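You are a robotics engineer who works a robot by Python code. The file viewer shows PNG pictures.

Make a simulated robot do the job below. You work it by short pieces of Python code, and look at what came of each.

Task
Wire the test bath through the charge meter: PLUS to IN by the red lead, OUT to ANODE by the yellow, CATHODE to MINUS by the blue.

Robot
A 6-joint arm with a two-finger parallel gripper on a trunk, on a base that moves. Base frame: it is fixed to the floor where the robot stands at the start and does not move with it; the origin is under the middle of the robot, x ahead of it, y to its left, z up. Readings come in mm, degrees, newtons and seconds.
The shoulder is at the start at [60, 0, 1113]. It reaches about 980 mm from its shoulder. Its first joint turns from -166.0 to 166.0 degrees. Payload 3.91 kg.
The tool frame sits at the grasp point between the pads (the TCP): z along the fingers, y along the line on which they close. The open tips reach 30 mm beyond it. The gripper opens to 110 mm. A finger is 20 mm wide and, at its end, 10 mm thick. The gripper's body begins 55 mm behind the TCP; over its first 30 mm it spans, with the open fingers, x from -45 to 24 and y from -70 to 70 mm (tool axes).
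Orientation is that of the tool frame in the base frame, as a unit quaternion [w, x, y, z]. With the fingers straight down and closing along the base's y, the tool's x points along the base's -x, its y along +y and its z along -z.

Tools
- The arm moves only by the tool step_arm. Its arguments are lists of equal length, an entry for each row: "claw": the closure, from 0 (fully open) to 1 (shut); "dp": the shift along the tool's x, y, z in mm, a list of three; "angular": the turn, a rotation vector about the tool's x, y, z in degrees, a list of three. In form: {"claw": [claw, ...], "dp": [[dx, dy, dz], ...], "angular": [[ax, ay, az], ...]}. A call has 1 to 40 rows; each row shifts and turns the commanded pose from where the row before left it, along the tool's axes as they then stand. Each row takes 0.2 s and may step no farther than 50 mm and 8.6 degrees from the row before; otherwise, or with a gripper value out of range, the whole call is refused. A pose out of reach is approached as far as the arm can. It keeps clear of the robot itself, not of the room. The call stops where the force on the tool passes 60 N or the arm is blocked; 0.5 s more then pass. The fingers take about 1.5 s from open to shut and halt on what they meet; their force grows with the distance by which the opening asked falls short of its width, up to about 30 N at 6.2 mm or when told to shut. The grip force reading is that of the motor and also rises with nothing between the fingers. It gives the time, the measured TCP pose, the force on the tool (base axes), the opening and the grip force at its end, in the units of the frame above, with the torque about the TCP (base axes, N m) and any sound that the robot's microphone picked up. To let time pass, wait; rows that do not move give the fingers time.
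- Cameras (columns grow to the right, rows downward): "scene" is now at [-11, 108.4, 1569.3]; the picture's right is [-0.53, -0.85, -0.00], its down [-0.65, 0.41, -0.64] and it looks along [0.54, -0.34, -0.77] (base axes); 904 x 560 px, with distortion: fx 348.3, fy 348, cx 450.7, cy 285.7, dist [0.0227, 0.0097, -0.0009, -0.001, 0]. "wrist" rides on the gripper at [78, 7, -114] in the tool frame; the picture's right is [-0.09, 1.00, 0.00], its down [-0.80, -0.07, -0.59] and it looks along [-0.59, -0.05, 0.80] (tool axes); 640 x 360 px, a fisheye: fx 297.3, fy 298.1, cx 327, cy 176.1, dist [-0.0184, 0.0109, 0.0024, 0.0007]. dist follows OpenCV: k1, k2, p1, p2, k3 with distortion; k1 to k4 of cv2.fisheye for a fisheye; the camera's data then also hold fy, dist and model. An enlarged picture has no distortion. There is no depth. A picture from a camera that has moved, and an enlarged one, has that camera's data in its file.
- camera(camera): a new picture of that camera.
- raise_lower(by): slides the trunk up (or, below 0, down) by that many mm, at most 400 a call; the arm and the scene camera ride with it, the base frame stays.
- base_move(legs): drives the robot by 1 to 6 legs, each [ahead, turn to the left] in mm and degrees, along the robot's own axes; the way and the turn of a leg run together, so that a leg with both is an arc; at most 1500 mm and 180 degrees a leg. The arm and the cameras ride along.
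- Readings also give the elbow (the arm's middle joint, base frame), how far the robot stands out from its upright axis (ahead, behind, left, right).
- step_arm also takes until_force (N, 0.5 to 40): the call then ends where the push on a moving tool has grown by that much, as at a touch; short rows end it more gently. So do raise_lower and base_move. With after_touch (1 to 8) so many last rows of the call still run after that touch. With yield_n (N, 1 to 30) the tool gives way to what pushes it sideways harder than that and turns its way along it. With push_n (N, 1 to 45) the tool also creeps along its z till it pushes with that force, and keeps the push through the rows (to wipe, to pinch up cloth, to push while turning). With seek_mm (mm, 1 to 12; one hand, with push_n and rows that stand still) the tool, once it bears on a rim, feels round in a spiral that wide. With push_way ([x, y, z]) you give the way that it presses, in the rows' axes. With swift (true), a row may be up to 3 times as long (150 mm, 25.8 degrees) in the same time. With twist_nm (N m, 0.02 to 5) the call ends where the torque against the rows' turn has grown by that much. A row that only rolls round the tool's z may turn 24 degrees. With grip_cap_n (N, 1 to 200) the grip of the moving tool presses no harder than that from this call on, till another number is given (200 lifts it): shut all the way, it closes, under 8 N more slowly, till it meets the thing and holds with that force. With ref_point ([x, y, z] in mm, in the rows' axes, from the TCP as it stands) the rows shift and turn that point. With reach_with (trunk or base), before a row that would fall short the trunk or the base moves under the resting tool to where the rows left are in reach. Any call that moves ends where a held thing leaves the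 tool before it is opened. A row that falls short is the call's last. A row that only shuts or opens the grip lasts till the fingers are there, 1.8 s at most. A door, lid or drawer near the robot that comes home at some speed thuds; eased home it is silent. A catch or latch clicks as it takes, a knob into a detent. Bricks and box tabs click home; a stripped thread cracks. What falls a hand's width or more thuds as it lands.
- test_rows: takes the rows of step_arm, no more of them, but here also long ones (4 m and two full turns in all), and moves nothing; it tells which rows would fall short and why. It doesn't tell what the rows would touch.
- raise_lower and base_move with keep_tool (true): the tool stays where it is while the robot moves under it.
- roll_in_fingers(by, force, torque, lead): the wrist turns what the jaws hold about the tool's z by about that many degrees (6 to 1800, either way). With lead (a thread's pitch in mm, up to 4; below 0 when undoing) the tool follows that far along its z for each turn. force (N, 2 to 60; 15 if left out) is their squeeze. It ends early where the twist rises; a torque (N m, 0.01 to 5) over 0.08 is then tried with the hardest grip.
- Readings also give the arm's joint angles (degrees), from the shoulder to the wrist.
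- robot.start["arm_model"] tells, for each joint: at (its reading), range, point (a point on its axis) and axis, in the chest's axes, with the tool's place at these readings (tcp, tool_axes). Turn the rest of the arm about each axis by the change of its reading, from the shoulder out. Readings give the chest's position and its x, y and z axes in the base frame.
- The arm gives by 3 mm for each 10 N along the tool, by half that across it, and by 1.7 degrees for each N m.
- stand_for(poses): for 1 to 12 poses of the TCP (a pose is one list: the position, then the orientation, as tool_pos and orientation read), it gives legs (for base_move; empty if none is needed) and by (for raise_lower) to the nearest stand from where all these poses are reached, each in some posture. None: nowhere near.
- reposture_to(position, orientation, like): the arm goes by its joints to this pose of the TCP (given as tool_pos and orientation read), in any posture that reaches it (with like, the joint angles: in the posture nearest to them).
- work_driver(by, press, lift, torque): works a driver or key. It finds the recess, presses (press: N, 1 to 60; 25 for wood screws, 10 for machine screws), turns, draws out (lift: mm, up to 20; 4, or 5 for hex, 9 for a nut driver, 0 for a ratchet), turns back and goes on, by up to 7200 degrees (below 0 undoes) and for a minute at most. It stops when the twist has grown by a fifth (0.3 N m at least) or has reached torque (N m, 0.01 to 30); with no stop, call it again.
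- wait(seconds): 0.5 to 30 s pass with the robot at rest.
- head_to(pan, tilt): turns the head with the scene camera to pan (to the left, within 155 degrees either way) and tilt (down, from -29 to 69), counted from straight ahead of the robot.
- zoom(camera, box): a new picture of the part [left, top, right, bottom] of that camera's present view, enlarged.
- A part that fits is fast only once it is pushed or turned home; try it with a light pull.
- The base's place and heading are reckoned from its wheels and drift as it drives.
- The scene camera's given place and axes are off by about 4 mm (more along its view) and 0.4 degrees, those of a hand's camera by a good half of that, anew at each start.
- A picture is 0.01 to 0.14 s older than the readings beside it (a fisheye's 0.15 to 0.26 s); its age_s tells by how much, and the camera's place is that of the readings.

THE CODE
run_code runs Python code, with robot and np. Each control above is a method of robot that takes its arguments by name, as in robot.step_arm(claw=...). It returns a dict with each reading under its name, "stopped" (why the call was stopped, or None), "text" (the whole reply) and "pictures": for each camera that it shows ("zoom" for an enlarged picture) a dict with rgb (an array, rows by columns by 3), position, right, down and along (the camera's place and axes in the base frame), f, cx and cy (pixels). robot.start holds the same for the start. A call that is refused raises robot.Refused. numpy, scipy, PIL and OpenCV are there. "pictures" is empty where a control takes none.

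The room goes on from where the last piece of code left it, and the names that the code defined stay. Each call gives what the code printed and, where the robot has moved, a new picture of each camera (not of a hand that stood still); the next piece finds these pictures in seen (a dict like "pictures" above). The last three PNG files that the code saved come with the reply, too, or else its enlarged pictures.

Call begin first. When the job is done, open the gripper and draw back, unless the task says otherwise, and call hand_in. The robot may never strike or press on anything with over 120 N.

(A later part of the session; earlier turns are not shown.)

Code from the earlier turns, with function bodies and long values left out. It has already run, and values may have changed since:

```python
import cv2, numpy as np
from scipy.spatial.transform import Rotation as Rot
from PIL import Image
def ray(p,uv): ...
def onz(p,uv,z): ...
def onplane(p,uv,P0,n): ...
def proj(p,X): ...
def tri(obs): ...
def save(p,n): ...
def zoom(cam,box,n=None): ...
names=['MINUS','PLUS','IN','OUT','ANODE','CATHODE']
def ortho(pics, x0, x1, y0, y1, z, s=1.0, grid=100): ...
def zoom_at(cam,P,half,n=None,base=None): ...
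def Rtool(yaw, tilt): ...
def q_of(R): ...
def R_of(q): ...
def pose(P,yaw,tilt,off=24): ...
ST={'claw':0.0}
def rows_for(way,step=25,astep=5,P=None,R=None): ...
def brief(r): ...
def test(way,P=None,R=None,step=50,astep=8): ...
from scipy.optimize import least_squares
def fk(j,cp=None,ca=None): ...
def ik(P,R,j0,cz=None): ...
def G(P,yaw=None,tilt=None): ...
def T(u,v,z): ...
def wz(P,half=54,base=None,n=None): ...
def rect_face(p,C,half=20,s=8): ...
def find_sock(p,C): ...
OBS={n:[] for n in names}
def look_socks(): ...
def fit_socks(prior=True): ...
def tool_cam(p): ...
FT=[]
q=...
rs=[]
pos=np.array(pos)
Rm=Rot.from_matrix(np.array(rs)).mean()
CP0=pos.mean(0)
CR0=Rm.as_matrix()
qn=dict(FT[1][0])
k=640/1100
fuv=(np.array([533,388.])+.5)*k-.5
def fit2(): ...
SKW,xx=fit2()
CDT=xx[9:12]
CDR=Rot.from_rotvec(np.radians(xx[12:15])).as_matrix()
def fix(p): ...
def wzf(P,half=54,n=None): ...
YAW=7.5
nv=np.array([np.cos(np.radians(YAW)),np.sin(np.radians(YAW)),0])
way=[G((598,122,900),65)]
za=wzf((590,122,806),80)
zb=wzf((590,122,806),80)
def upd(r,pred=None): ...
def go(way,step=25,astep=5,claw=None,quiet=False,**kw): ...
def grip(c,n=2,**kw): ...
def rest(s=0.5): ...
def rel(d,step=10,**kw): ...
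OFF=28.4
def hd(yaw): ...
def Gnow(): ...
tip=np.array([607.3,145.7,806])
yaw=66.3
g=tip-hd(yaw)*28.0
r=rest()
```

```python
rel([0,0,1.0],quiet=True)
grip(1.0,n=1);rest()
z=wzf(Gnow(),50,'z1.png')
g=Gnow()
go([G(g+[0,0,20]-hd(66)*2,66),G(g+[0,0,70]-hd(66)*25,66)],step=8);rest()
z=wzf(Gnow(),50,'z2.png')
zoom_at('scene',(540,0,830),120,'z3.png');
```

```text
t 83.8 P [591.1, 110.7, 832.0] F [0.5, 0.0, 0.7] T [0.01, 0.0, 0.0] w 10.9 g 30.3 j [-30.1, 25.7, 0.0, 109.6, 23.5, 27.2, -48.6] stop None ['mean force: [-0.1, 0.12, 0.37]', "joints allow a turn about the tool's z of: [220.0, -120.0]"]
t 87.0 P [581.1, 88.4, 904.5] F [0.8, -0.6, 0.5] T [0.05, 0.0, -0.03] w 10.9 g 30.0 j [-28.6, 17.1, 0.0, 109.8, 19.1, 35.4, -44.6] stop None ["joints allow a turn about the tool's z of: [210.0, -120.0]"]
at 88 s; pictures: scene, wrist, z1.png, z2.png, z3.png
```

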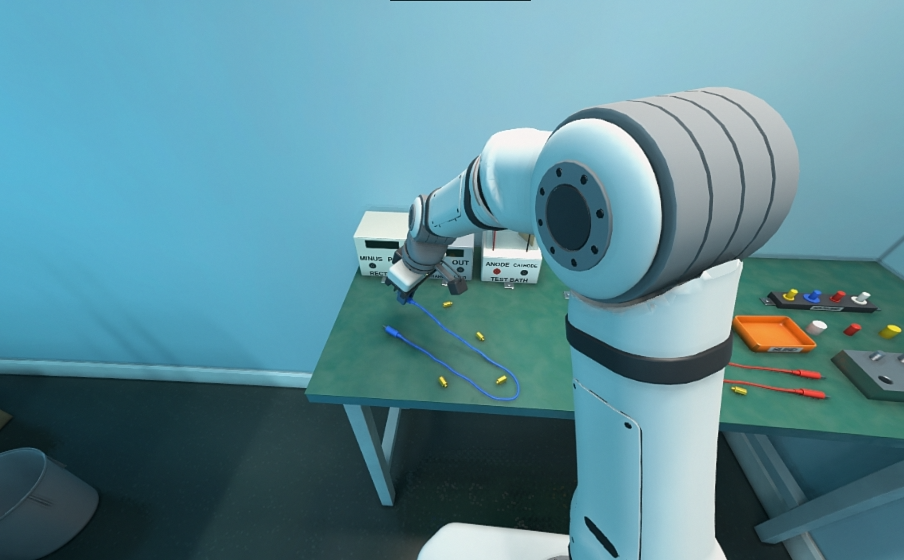

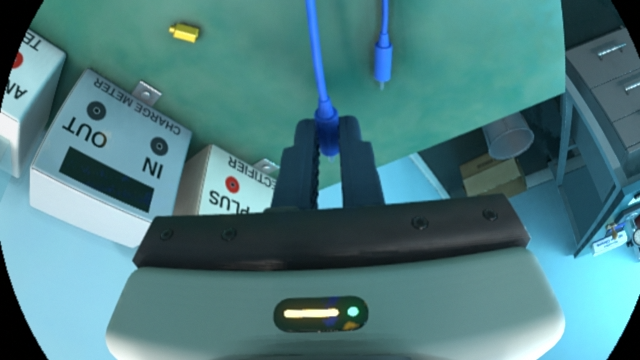

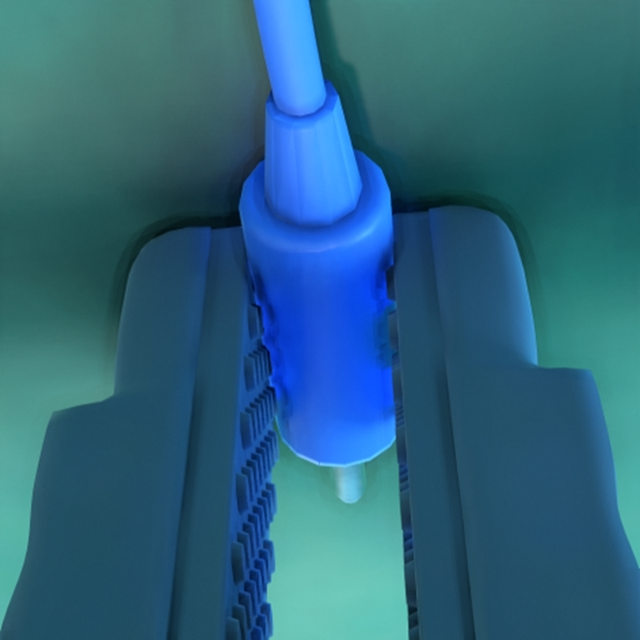

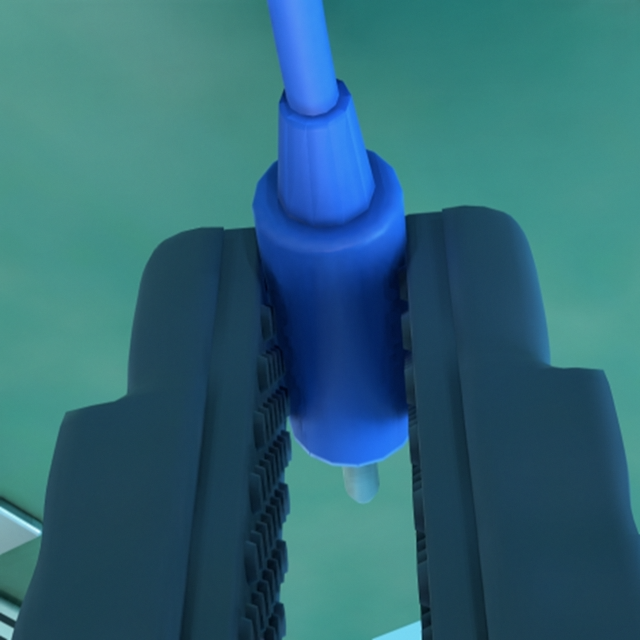

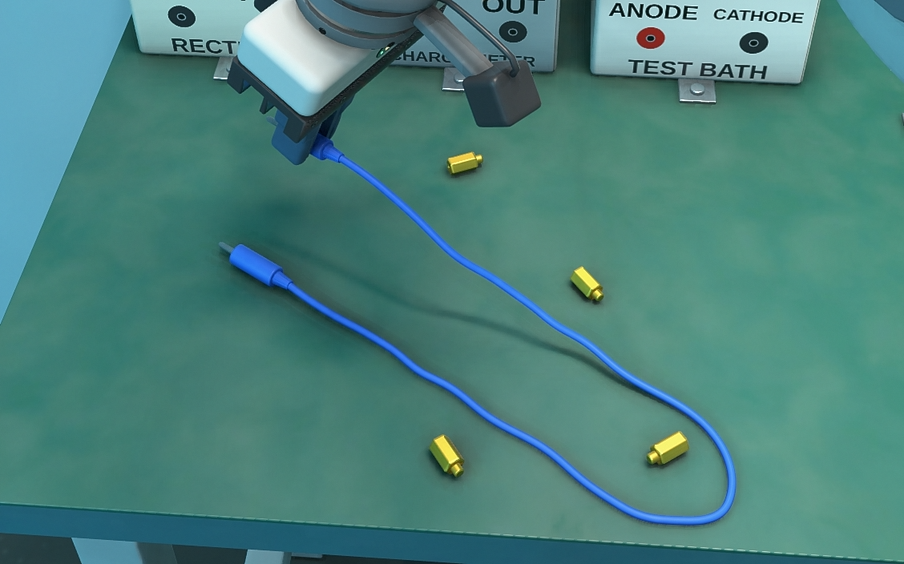

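```python
def sview(n='s.png',P=(560,-20,830),half=135):
    rest();return zoom_at('scene',P,half,n)
way=[G((578,76,925),66,30),G((563,40,985),66,40)]
print(test(way));go(way,step=8,astep=3)
sview('s1.png');
```

```text
every row is in reach
t 91.3 P [555.4, 21.5, 1005.2] F [1.0, -0.2, 0.4] T [-0.01, -0.01, 0.0] w 10.9 g 30.0 j [-18.3, -0.5, 0.0, 120.5, 45.0, 36.7, -72.6] stop None ["joints allow a turn about the tool's z of: [240.0, -100.0]"]
at 92 s; pictures: scene, wrist, s1.png
```

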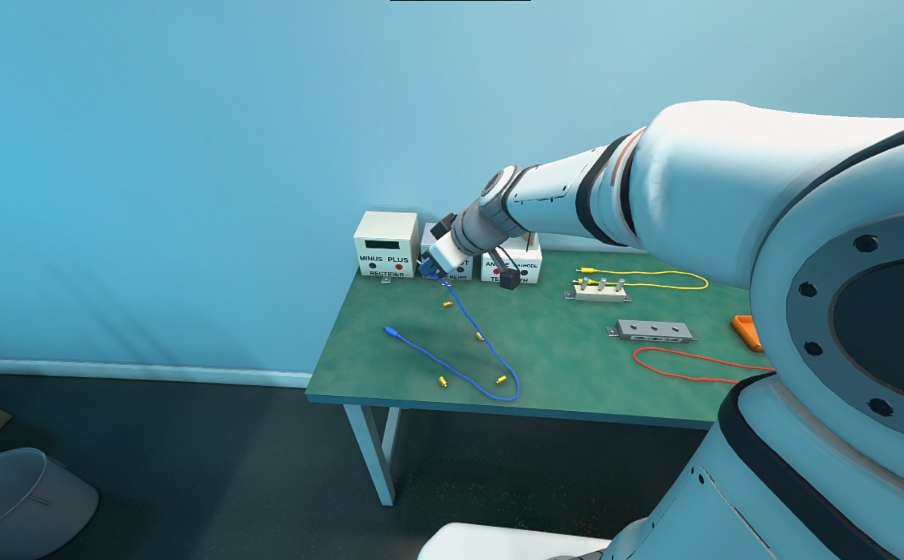

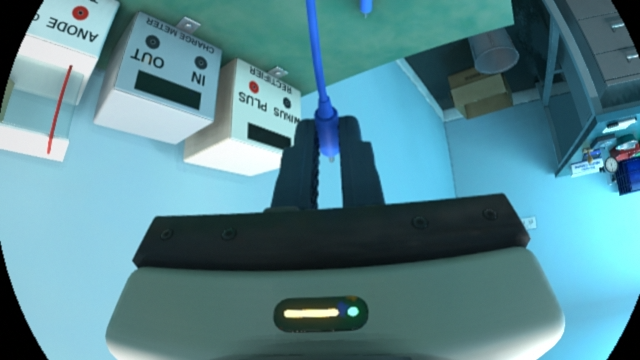

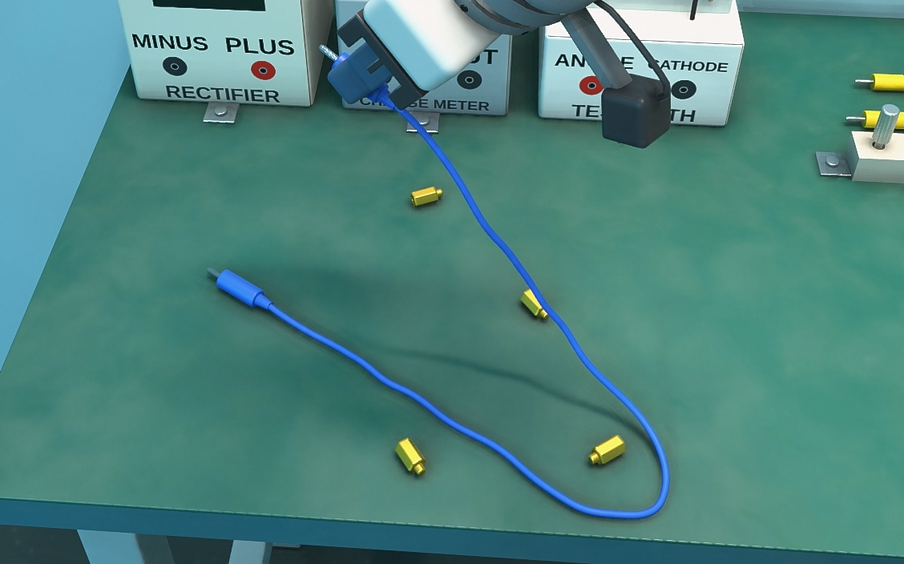

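```python
piv=np.array([480,-160,0.])
def arc(az,r,z): p=piv+hd(az)*r;p[2]=z;return p
way=[G(arc(a,210,985),a,40) for a in (58,48,38,28)]
print(test(way));go(way,step=8,astep=3)
sview('s1.png');
```

```text
every row is in reach
t 96.6 P [649.5, -68.8, 1007.0] F [-0.4, -0.9, -0.1] T [-0.01, 0.02, -0.03] w 10.9 g 30.2 j [-11.9, 1.7, 0.0, 117.7, 17.0, 21.8, -23.3] stop None ["joints allow a turn about the tool's z of: [190.0, -150.0]"]
at 97 s; pictures: scene, wrist, s1.png
```

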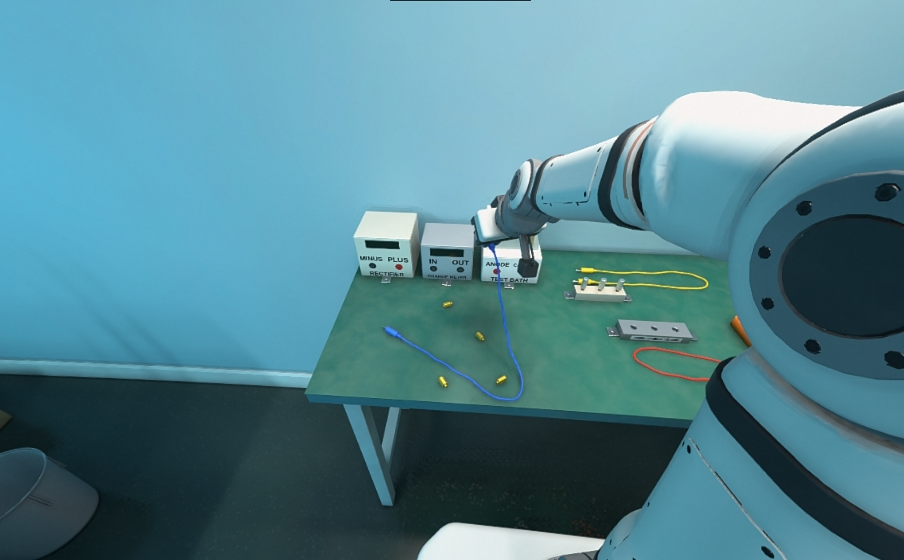

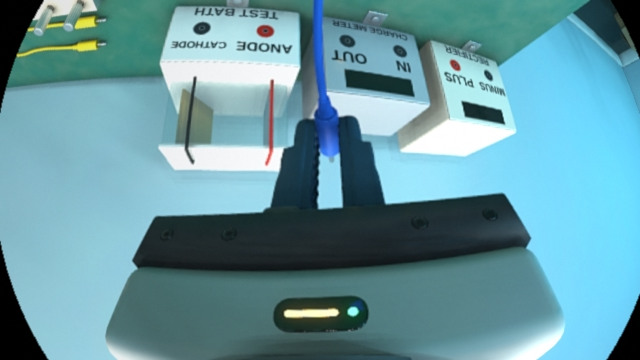

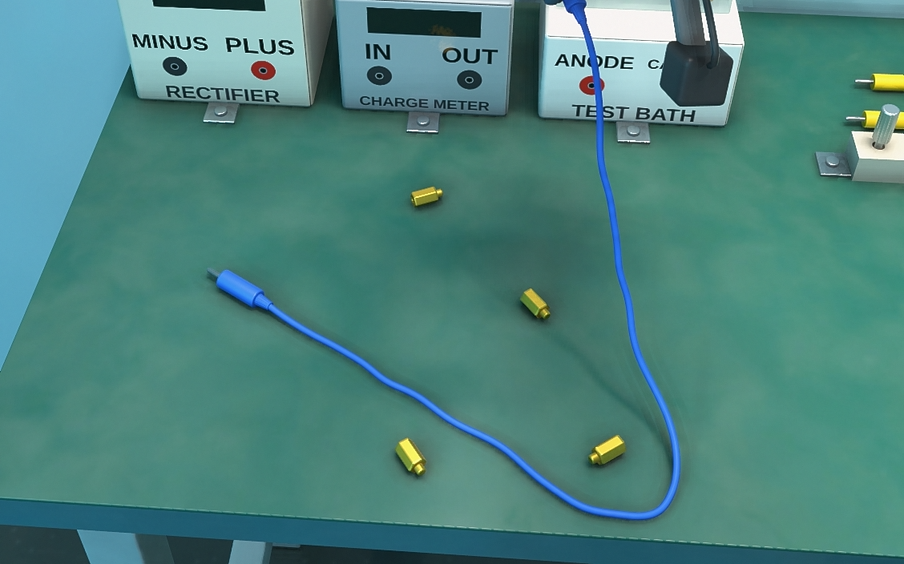

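```python
way=[G(arc(a,208,985),y,t) for a,y,t in ((18,20,38),(5,14,36),(-8,10,34))]+[G((705,-200,930),12,28),G((712,-200,870),16,24)]
print(test(way));go(way,step=8,astep=3)
sview('s1.png');
```

```text
every row is in reach
t 104.5 P [701.4, -203.8, 895.8] F [0.0, 0.4, -0.9] T [-0.01, 0.01, 0.03] w 10.9 g 30.3 j [3.1, 16.0, 0.0, 113.2, 11.4, 27.5, -21.3] stop None ["joints allow a turn about the tool's z of: [190.0, -150.0]"]
at 105 s; pictures: scene, wrist, s1.png
```

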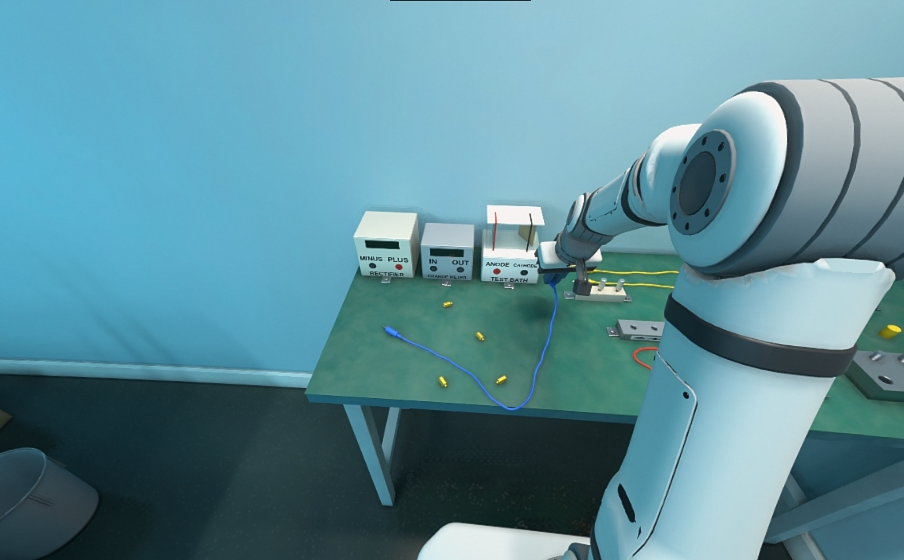

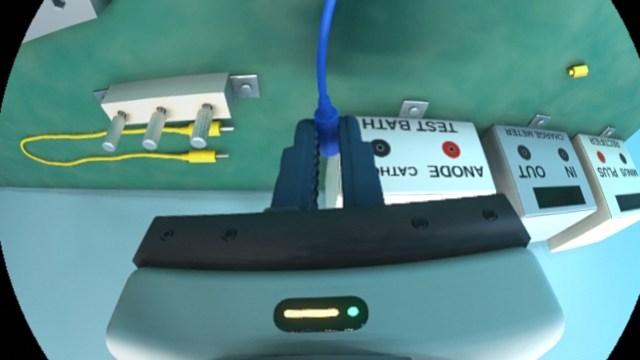

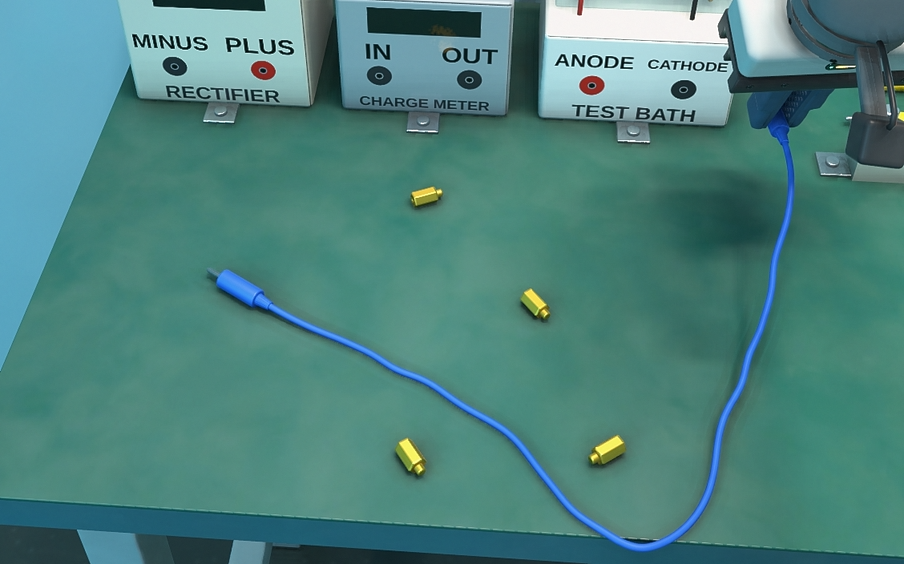

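```python
go([G((724,-196,830),12,22),G((725,-196,811),12,22)],step=8,astep=3)
rel([0,0,-8],step=1.5,until_force=2.5);print(Gnow())
rel([0,0,0.5],quiet=True)
grip(0.82,n=2);grip(0.72,n=1)
rel([0,0,30],step=8,quiet=True)
go([G((690,-150,930),12,22)],step=20)
sview('s1.png');
```

```text
t 107.6 P [716.1, -197.1, 838.1] F [0.4, 0.8, -0.2] T [0.01, -0.03, 0.0] w 10.9 g 30.1 j [1.7, 23.3, 0.0, 112.5, 7.0, 22.5, -13.3] stop None ["joints allow a turn about the tool's z of: [180.0, -160.0]"]
t 109.2 P [715.2, -197.8, 831.9] F [0.6, 0.8, 2.6] T [0.0, 0.02, 0.02] w 10.9 g 30.0 j [1.7, 23.8, 0.0, 112.8, 7.3, 21.6, -13.6] stop None ["joints allow a turn about the tool's z of: [180.0, -160.0]"]
[ 725.7  -195.53  804.48]
t 110.5 P [715.0, -197.8, 831.4] F [0.8, -0.1, 2.0] T [-0.01, 0.05, -0.03] w 20.2 g 0.0 j [1.7, 23.9, 0.0, 112.8, 7.0, 21.6, -13.1] stop None ['mean force: [0.03, -0.36, 2.46]', "joints allow a turn about the tool's z of: [180.0, -160.0]"]
t 111.3 P [715.0, -198.0, 831.4] F [1.1, -0.6, 1.2] T [-0.01, -0.04, 0.03] w 30.5 g 0.0 j [1.7, 23.9, 0.0, 112.8, 7.0, 21.7, -13.1] stop None ['mean force: [0.35, -0.38, 1.36]', "joints allow a turn about the tool's z of: [180.0, -160.0]"]
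t 114.2 P [678.5, -151.4, 955.8] F [-0.3, -0.2, 0.2] T [-0.01, 0.0, 0.01] w 30.5 g 0.0 j [-4.7, 10.5, 0.0, 109.9, 0.3, 37.6, -0.9] stop None ["joints allow a turn about the tool's z of: [170.0, -170.0]"]
at 115 s; pictures: scene, wrist, s1.png
```

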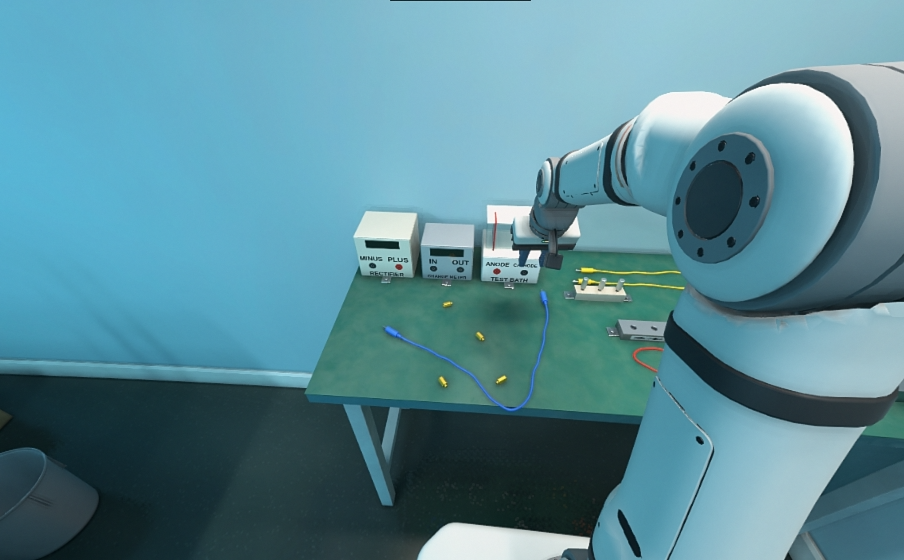

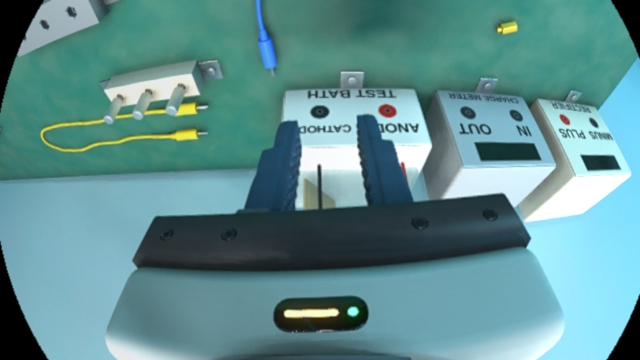

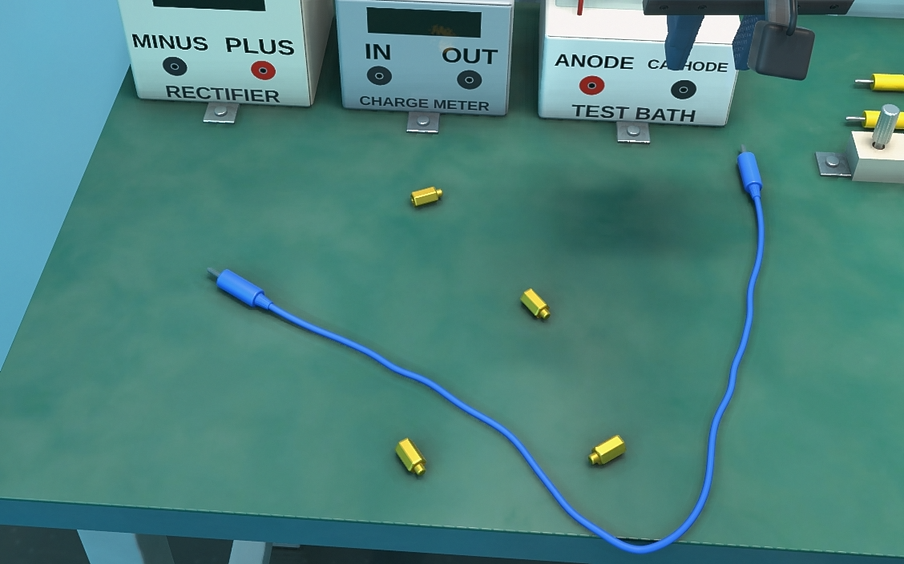

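```python
from scipy.optimize import minimize
def cmask(rgb,col):
    h=cv2.cvtColor(rgb,cv2.COLOR_RGB2HSV).astype(int);H,S,V=h[...,0],h[...,1],h[...,2]
    if col=='blue': m=(H>=107)&(H<=125)&(S>120)&(V>90)
    if col=='red': m=((H<=8)|(H>=165))&(S>90)&(V>40)
    if col=='yellow': m=(H>=20)&(H<=42)&(S>110)&(V>70)
    return m
PL=dict(r=6.25,L=30.5,pin=14.0)
ang=np.linspace(0,2*np.pi,24,endpoint=False)
def ring(F,d,s,r):
    a=np.cross(d,[0,0,1.]);a/=np.linalg.norm(a);b=np.cross(d,a)
    return F+d*s+r*(np.cos(ang)[:,None]*a+np.sin(ang)[:,None]*b)
def plug_polys(p,F,d,L=None,r=None):
    L=L or PL['L'];r=r or PL['r']
    out=[]
    for (s0,r0),(s1,r1) in (((0,r),(-L,r)),((-L,4.0),(-L-10,2.9))):
        out.append(cv2.convexHull(proj(p,np.vstack([ring(F,d,s0,r0),ring(F,d,s1,r1)])).astype(np.float32)))
    return out
def render(p,F,d,**k):
    m=np.zeros(p['rgb'].shape[:2],np.uint8)
    for h in plug_polys(p,F,d,**k): cv2.fillConvexPoly(m,np.round(h*16).astype(np.int32),255,cv2.LINE_AA,4)
    return m.astype(np.float32)/255
def draw_plug(p,F,d,**k):
    im=p['rgb'].copy()
    for h in plug_polys(p,F,d,**k): cv2.polylines(im,[np.round(h*16).astype(np.int32)],True,(255,255,255),1,cv2.LINE_AA,4)
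    u=proj(p,[F+d*PL['pin']])[0];cv2.drawMarker(im,(int(round(u[0])),int(round(u[1]))),(255,0,255),cv2.MARKER_CROSS,12,1)
    return im
def fit_plug(p,col,F0,yaw0,z=806.25,free=False):
    m=cv2.GaussianBlur(cmask(p['rgb'],col).astype(np.float32),(0,0),1.5)*2-1
    def c(x): 
        k=dict(L=x[3],r=x[4]) if free else {}
        return -(render(p,np.array([x[0],x[1],z]),hd(x[2]),**k)*m).sum()
    best=min([(c([F0[0]+a,F0[1]+b,yaw0+e,PL['L'],PL['r']]),a,b,e) for a in range(-12,13,4) for b in range(-12,13,4) for e in (-15,0,15)])
    x0=np.array([F0[0]+best[1],F0[1]+best[2],yaw0+best[3]]+([PL['L'],PL['r']] if free else []),float)
    for it in range(2):
        s=minimize(c,x0,method='Nelder-Mead',options=dict(initial_simplex=np.vstack([x0,x0+np.diag([2,2,5,2,.5][:len(x0)])]),xatol=.03,fatol=1));x0=s.x
    F=np.array([x0[0],x0[1],z]);print('plug',x0)
    return F,x0[2],draw_plug(p,F,hd(x0[2]),**(dict(L=x0[3],r=x0[4]) if free else {}))
way=[G((600,0,940),40),G((548,112,860),66)]
print(test(way));go(way,step=25,claw=0.69);rest()
z=wzf((550,120,806),70)
F,yaw,im=fit_plug(z,'blue',(555,136),66,free=True);Image.fromarray(im).save('z1.png')
```

```text
every row is in reach
t 117.8 P [543.7, 103.1, 885.8] F [0.0, 0.5, 0.6] T [-0.03, 0.02, 0.03] w 33.9 g 0.0 j [-32.9, 16.1, 0.0, 114.4, 18.2, 31.0, -40.7] stop None ["joints allow a turn about the tool's z of: [210.0, -130.0]"]
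plug [555.42 134.07  66.77  29.39   5.96]
at 118 s; pictures: scene, wrist, z1.png
```

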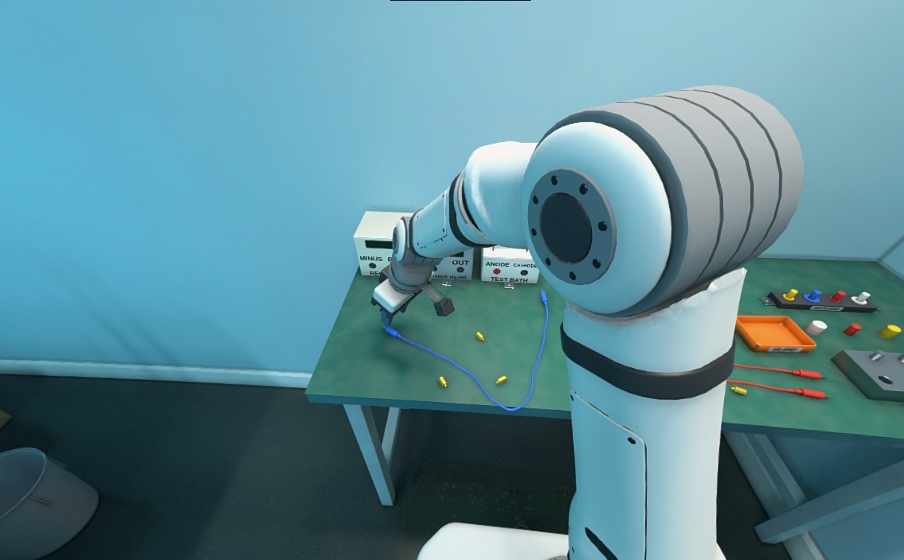

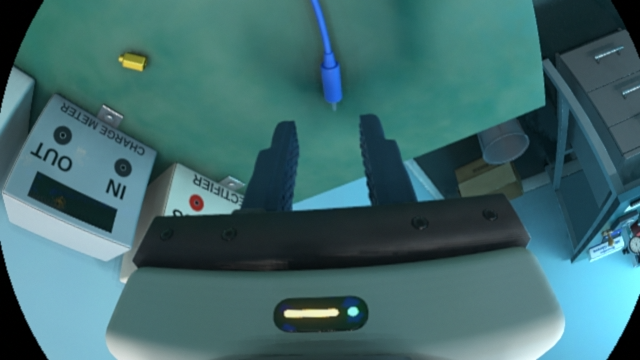

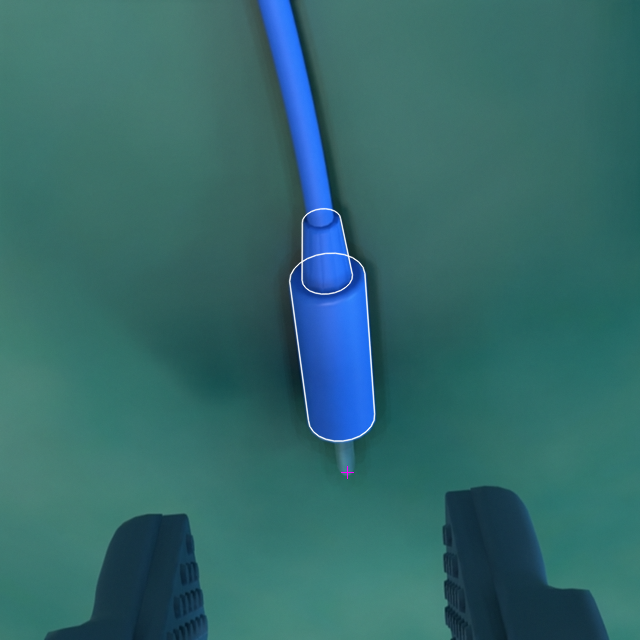

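```python
PL.update(r=6.0,L=29.6,pin=14.5)
def pick(col,F,yaw,back=14.5,n='p.png'):
    g=F-hd(yaw)*back
    go([G(g+[0,0,22],yaw)],step=12,quiet=True);rest()
    z=wzf(g,60);F,yaw,im=fit_plug(z,col,F,yaw,z=806.0)
    g=F-hd(yaw)*back
    go([G(g+[0,0,5],yaw)],step=6,quiet=True)
    r=rel([0,0,-10],step=1.2,until_force=2.5,quiet=True);print('touch',Gnow())
    rel([0,0,1.0],quiet=True)
    grip(1.0,n=1);rest()
    z=wzf(Gnow(),60)
    Image.fromarray(np.hstack([im,z['rgb']])).save(n)
    return F,yaw,z
F,yaw,z=pick('blue',F,yaw)
g=Gnow()
way=[G(g+[0,0,20]-hd(yaw)*1,yaw),G(g+[0,0,70]-hd(yaw)*12,yaw,26),G((532,75,960),66,38),G((520,45,1050),68,48)]
print(test(way));go(way,step=10,astep=3)
sview('s1.png');
```

```text
plug [554.88 135.06  66.77]
t 123.1 P [545.0, 112.3, 830.7] F [0.3, 0.3, 0.5] T [-0.02, -0.01, 0.01] w 33.9 g 0.2 j [-33.5, 21.9, 0.0, 116.2, 25.0, 23.9, -48.2] stop stopped in row 8: the force on the tool changed by as much as was asked; the commanded pose now lies on the row's line, as far along as the tool got ["joints allow a turn about the tool's z of: [220.0, -120.0]", "stopped in row 8: the force on the tool changed by as much as was asked; the commanded pose now lies on the row's line, as far along as the tool got"]
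touch [549.2  122.23 804.42]
t 124.4 P [545.8, 112.2, 832.2] F [0.0, 0.1, -0.2] T [0.06, 0.0, -0.03] w 11.2 g 30.4 j [-33.5, 21.9, 0.0, 116.2, 25.0, 24.0, -48.1] stop None ['mean force: [-0.06, -0.09, 0.09]', "joints allow a turn about the tool's z of: [220.0, -120.0]"]
every row is in reach
t 131.2 P [511.6, 28.6, 1068.8] F [0.8, 0.2, 0.0] T [-0.01, 0.01, 0.0] w 11.2 g 29.8 j [-19.2, -10.0, 0.0, 122.7, 50.7, 40.1, -74.1] stop None ["joints allow a turn about the tool's z of: [240.0, -90.0]"]
at 132 s; pictures: scene, wrist, p.png, s1.png
```

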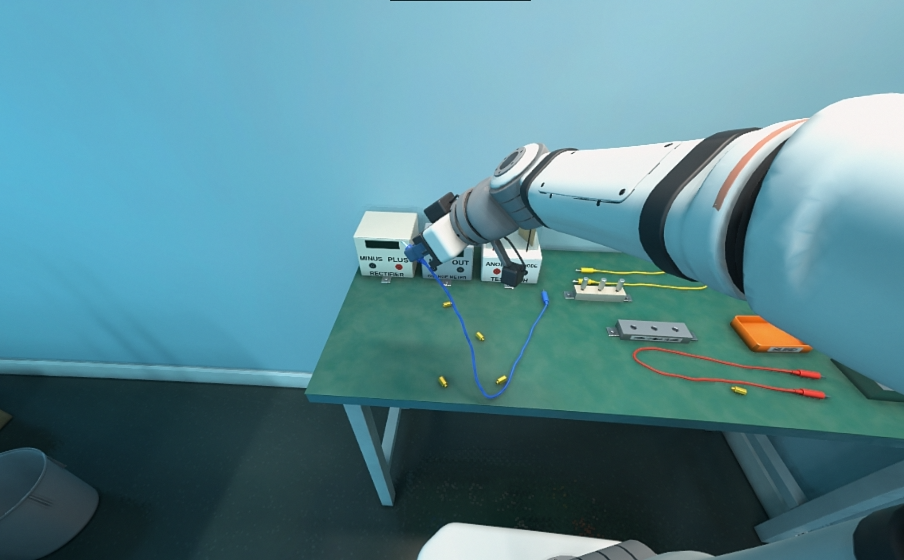

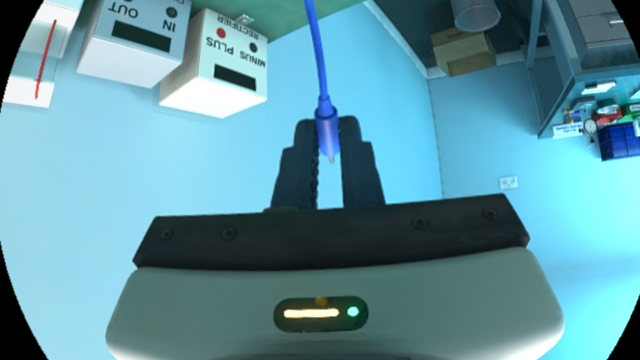

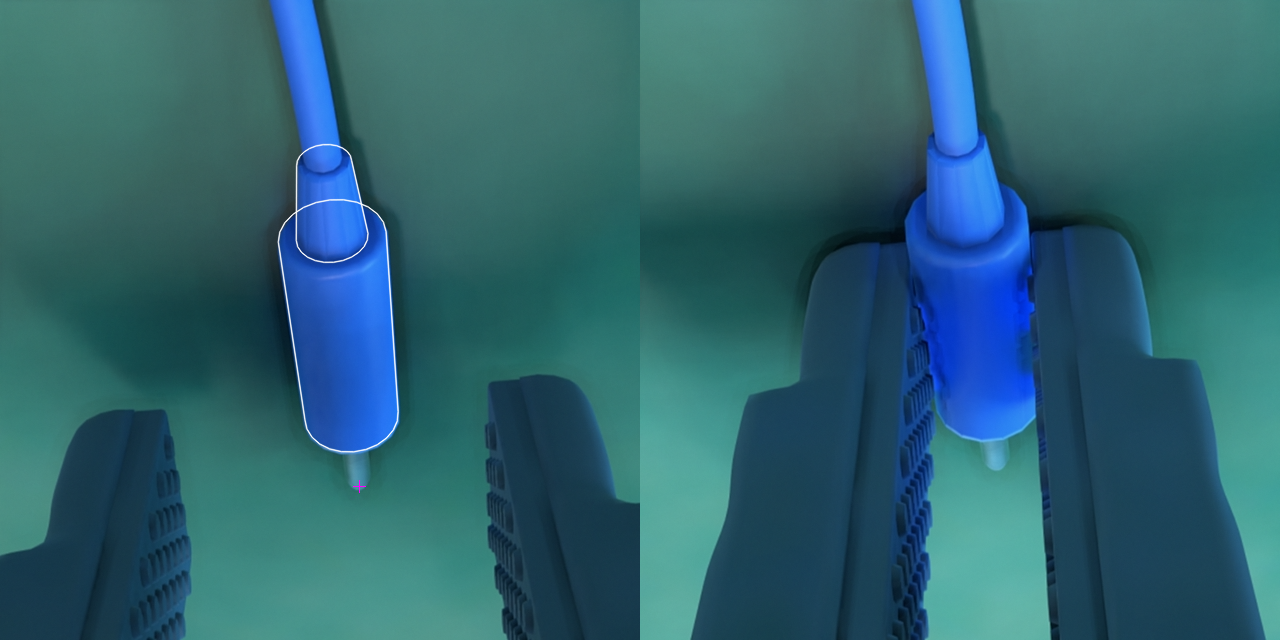

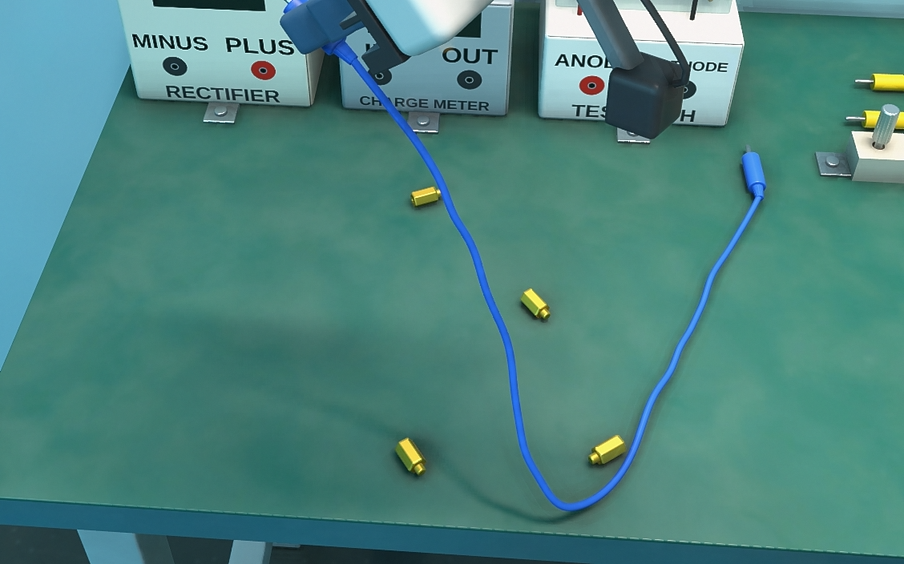

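```python
way=[G((510,-5,1070),70,50),G((505,-50,1120),70,55)]
print(test(way));go(way,step=8,astep=3)
sview('s1.png')
way=[G((515,-65,1175),70,58)]
print(test(way));go(way,step=8,astep=3)
sview('s2.png');
```

```text
every row is in reach
t 135.4 P [497.1, -71.9, 1137.1] F [0.2, -0.4, -0.4] T [-0.01, -0.02, 0.01] w 11.2 g 30.0 j [1.3, -18.6, 0.0, 122.0, 56.9, 61.6, -86.4] stop None ["joints allow a turn about the tool's z of: [260.0, -80.0]"]
every row is in reach
t 138.5 P [505.6, -88.3, 1188.9] F [-0.1, 0.2, -0.8] T [0.01, 0.0, 0.0] w 11.2 g 30.3 j [6.0, -18.1, 0.0, 115.2, 58.4, 68.7, -85.3] stop None ["joints allow a turn about the tool's z of: [250.0, -80.0]"]
at 139 s; pictures: scene, wrist, s1.png, s2.png
```

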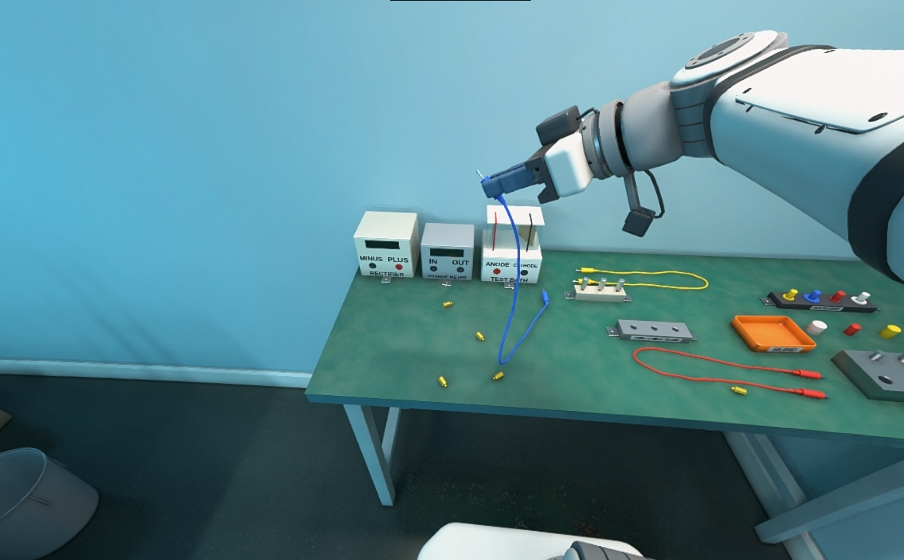

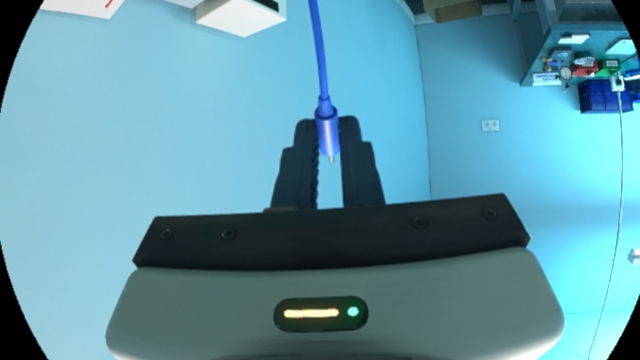

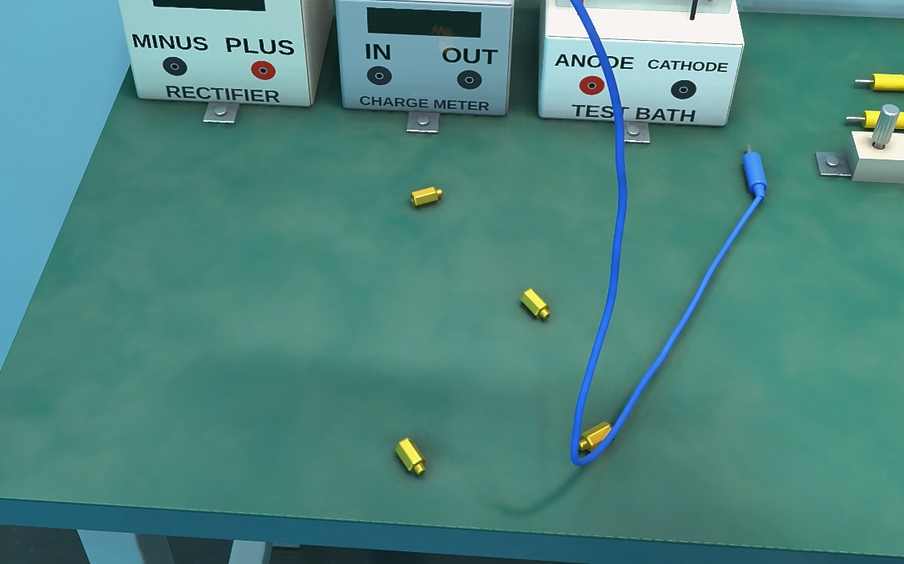

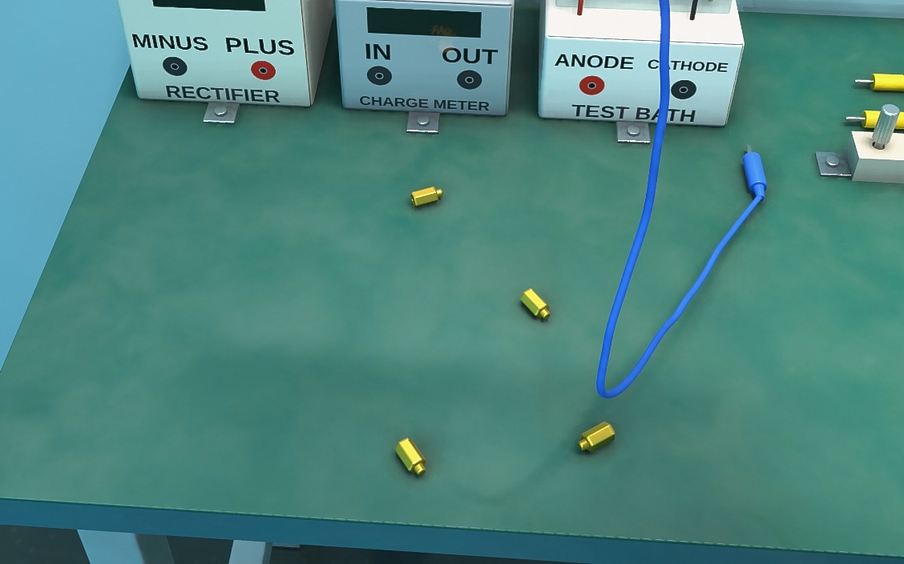

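```python
import os,glob
fs=sorted(os.listdir('.'));print(len(fs),fs[-60:])
Zs=zoom_at('scene',(560,-20,830),135)
Zb3=zoom_at('scene',(480,-120,805),40,'z1.png')
```

```text
22 ['.link', '.mark', '.new', '.shown', 'f1.png', 'f2.png', 'l-100.png', 'l-150.png', 'l110.png', 'm1.png', 'm2.png', 'now.json', 'o.png', 'p.png', 'pics', 'printed.txt', 's1.png', 's2.png', 't.png', 'z1.png', 'z2.png', 'z3.png']
at 139 s; pictures: z1.png
```

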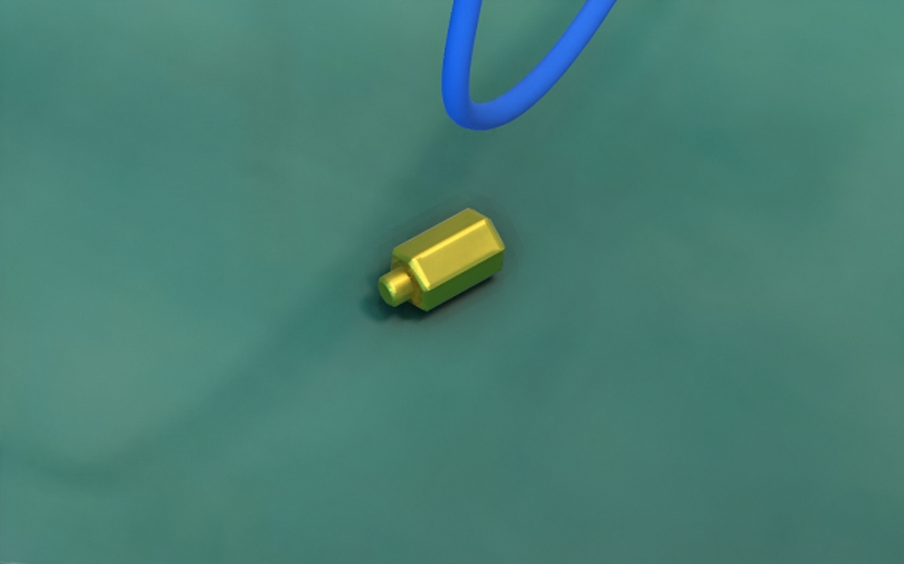

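```python
fs=sorted(os.listdir('pics'));print(len(fs),fs[-45:])
```

```text
304 ['194_wrist.png', '198_wrist.json', '198_wrist.png', '199_zoom.json', '199_zoom.png', '200_scene.json', '200_scene.png', '200_wrist.json', '200_wrist.png', '203_wrist.json', '203_wrist.png', '204_zoom.json', '204_zoom.png', '210_wrist.json', '210_wrist.png', '211_zoom.json', '211_zoom.png', '215_scene.json', '215_scene.png', '216_zoom.json', '216_zoom.png', '217_scene.json', '217_scene.png', '217_wrist.json', '217_wrist.png', '221_scene.json', '221_scene.png', '222_zoom.json', '222_zoom.png', '226_scene.json', '226_scene.png', '227_zoom.json', '227_zoom.png', '228_scene.json', '228_scene.png', '228_wrist.json', '228_wrist.png', '229_scene.json', '229_scene.png', '230_zoom.json', '230_zoom.png', '231_scene.json', '231_scene.png', '232_zoom.json', '232_zoom.png']
at 139 s; pictures: none, as the robot has not moved
```

```python
def ld(n):
    q=dict(Zs);q['rgb']=np.array(Image.open('pics/'+n).convert('RGB'));return q
A=ld('216_zoom.png');B=ld('222_zoom.png');C=ld('227_zoom.png')
oz=[ortho([p],455,515,-150,-90,805,7,10) for p in (A,B,C)]
Image.fromarray(np.hstack(oz)).save('o.png')
def brass(p,c,z=805,h=25,s=6):
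    im=ortho([p],c[0]-h,c[0]+h,c[1]-h,c[1]+h,z,s,0).astype(int)
    m=((im[...,1]-im[...,2])>45)&((im[...,0]-im[...,2])>15)
    n,lab,st,ce=cv2.connectedComponentsWithStats(m.astype(np.uint8));k=1+st[1:,4].argmax();iy,ix=np.nonzero(lab==k)
    X=np.stack([c[0]+h-(iy+.5)/s,c[1]+h-(ix+.5)/s],1);mu=X.mean(0);w,v=np.linalg.eigh(np.cov(X.T));a=v[:,1]
    return mu,round(float(np.degrees(np.arctan2(a[1],a[0]))%180),1),round(len(X)/s/s)
for p in (A,C): print(brass(p,(482,-120)))
Image.fromarray(ortho([Zb3],465,505,-135,-95,805,16,5)).save('o2.png')
```

```text
(array([ 478.3 , -124.65]), 136.5, 237)
(array([ 485.79, -117.69]), 136.8, 241)
at 139 s; pictures: o.png, o2.png
```

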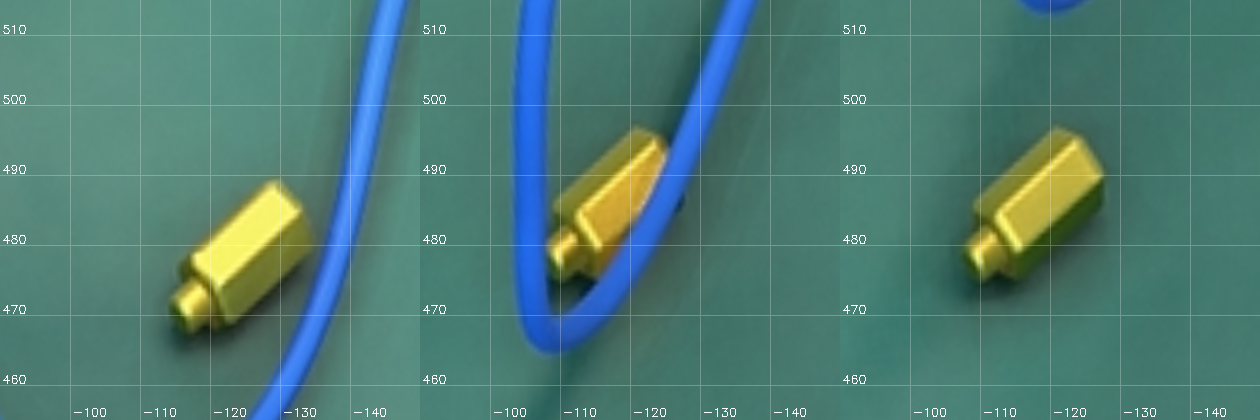

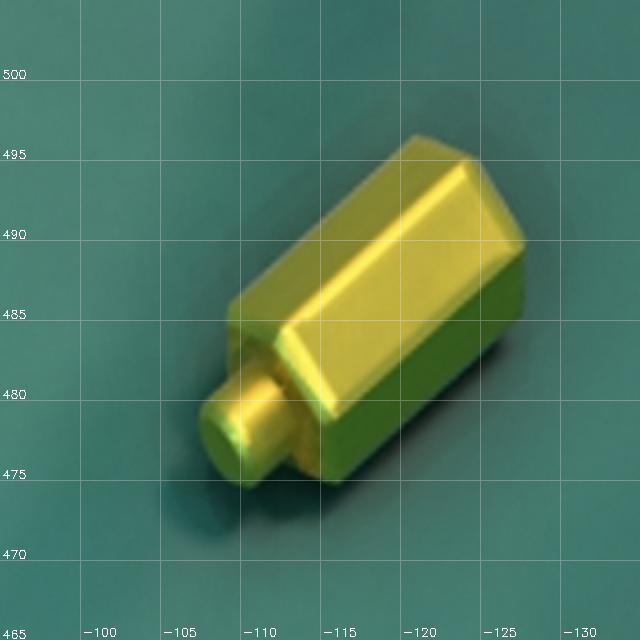

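```python
BR0={}
for k,c in dict(B1=(657,19),B2=(578,-69),B3=(478,-124),B4=(453,-15)).items():
    BR0[k]=brass(ld('199_zoom.png'),c);print(k,BR0[k])
REF=ld('199_zoom.png')
way=[G((540,-150,1180),55,52),G((545,-240,1170),35,45)]
print(test(way));go(way,step=8,astep=3)
sview('s1.png',(560,-170,880),150);
```

```text
Traceback (most recent call last):
  File "code27", line 3, in <module>
    BR0[k]=brass(ld('199_zoom.png'),c);print(k,BR0[k])
           ~~~~~^^^^^^^^^^^^^^^^^^^^^^
  File "code26", line 9, in brass
    n,lab,st,ce=cv2.connectedComponentsWithStats(m.astype(np.uint8));k=1+st[1:,4].argmax();iy,ix=np.nonzero(lab==k)
                                                                         ~~~~~~~~~~~~~~~^^
ValueError: attempt to get argmax of an empty sequence
at 139 s; pictures: none, as the robot has not moved
```

```python
BR0={}
for k,c,p in (('B1',(657,19),Zs),('B2',(578,-69),A),('B3',(478,-124),A),('B4',(453,-15),A)):
    BR0[k]=brass(p,c);print(k,BR0[k])
REFA=A;REFS=Zs
way=[G((540,-150,1180),55,52),G((545,-240,1170),35,45)]
print(test(way));go(way,step=8,astep=3)
sview('s1.png',(560,-170,880),150);
```

```text
B1 (array([656.58,  18.74]), 129.0, 291)
B2 (array([576.06, -69.35]), 40.1, 263)
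B3 (array([ 478.3 , -124.65]), 136.5, 237)
B4 (array([452.02, -15.91]), 40.4, 229)
every row is in reach
t 143.9 P [529.0, -249.9, 1191.8] F [-0.2, 0.7, -0.6] T [0.07, 0.02, 0.01] w 11.2 g 29.7 j [24.2, -21.3, 0.0, 111.7, 38.5, 64.1, -61.7] stop None ["joints allow a turn about the tool's z of: [230.0, -110.0]"]
at 145 s; pictures: scene, wrist, s1.png
```

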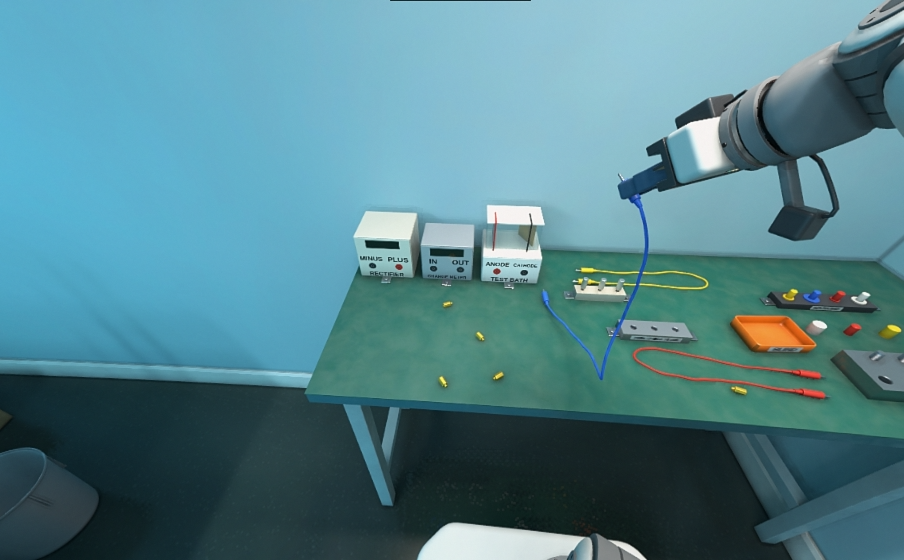

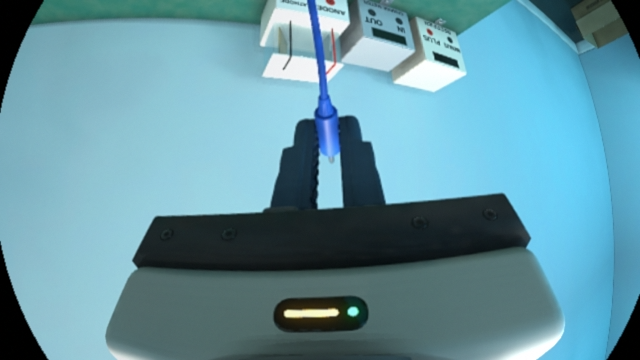

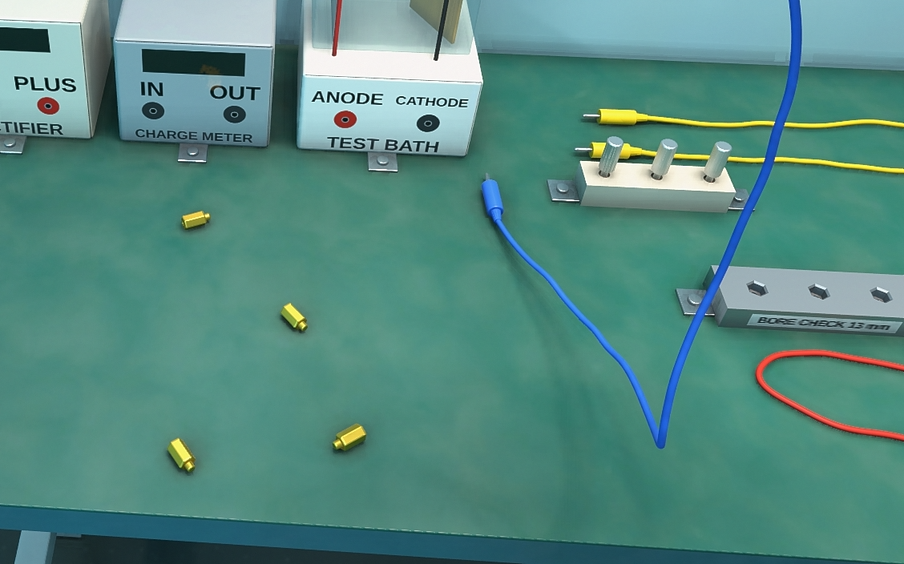

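```python
way=[G((570,-285,1100),20,42),G((620,-305,1010),5,34),G((660,-305,920),0,26)]
print(test(way));go(way,step=8,astep=3)
sview('s1.png',(560,-170,850),150);
```

```text
every row is in reach
t 152.6 P [649.3, -305.5, 947.2] F [-0.3, 0.8, -0.5] T [-0.02, 0.0, -0.01] w 11.2 g 29.8 j [14.1, 5.0, 0.0, 119.6, 7.2, 29.7, -13.5] stop None ["joints allow a turn about the tool's z of: [180.0, -160.0]"]
at 153 s; pictures: scene, wrist, s1.png
```

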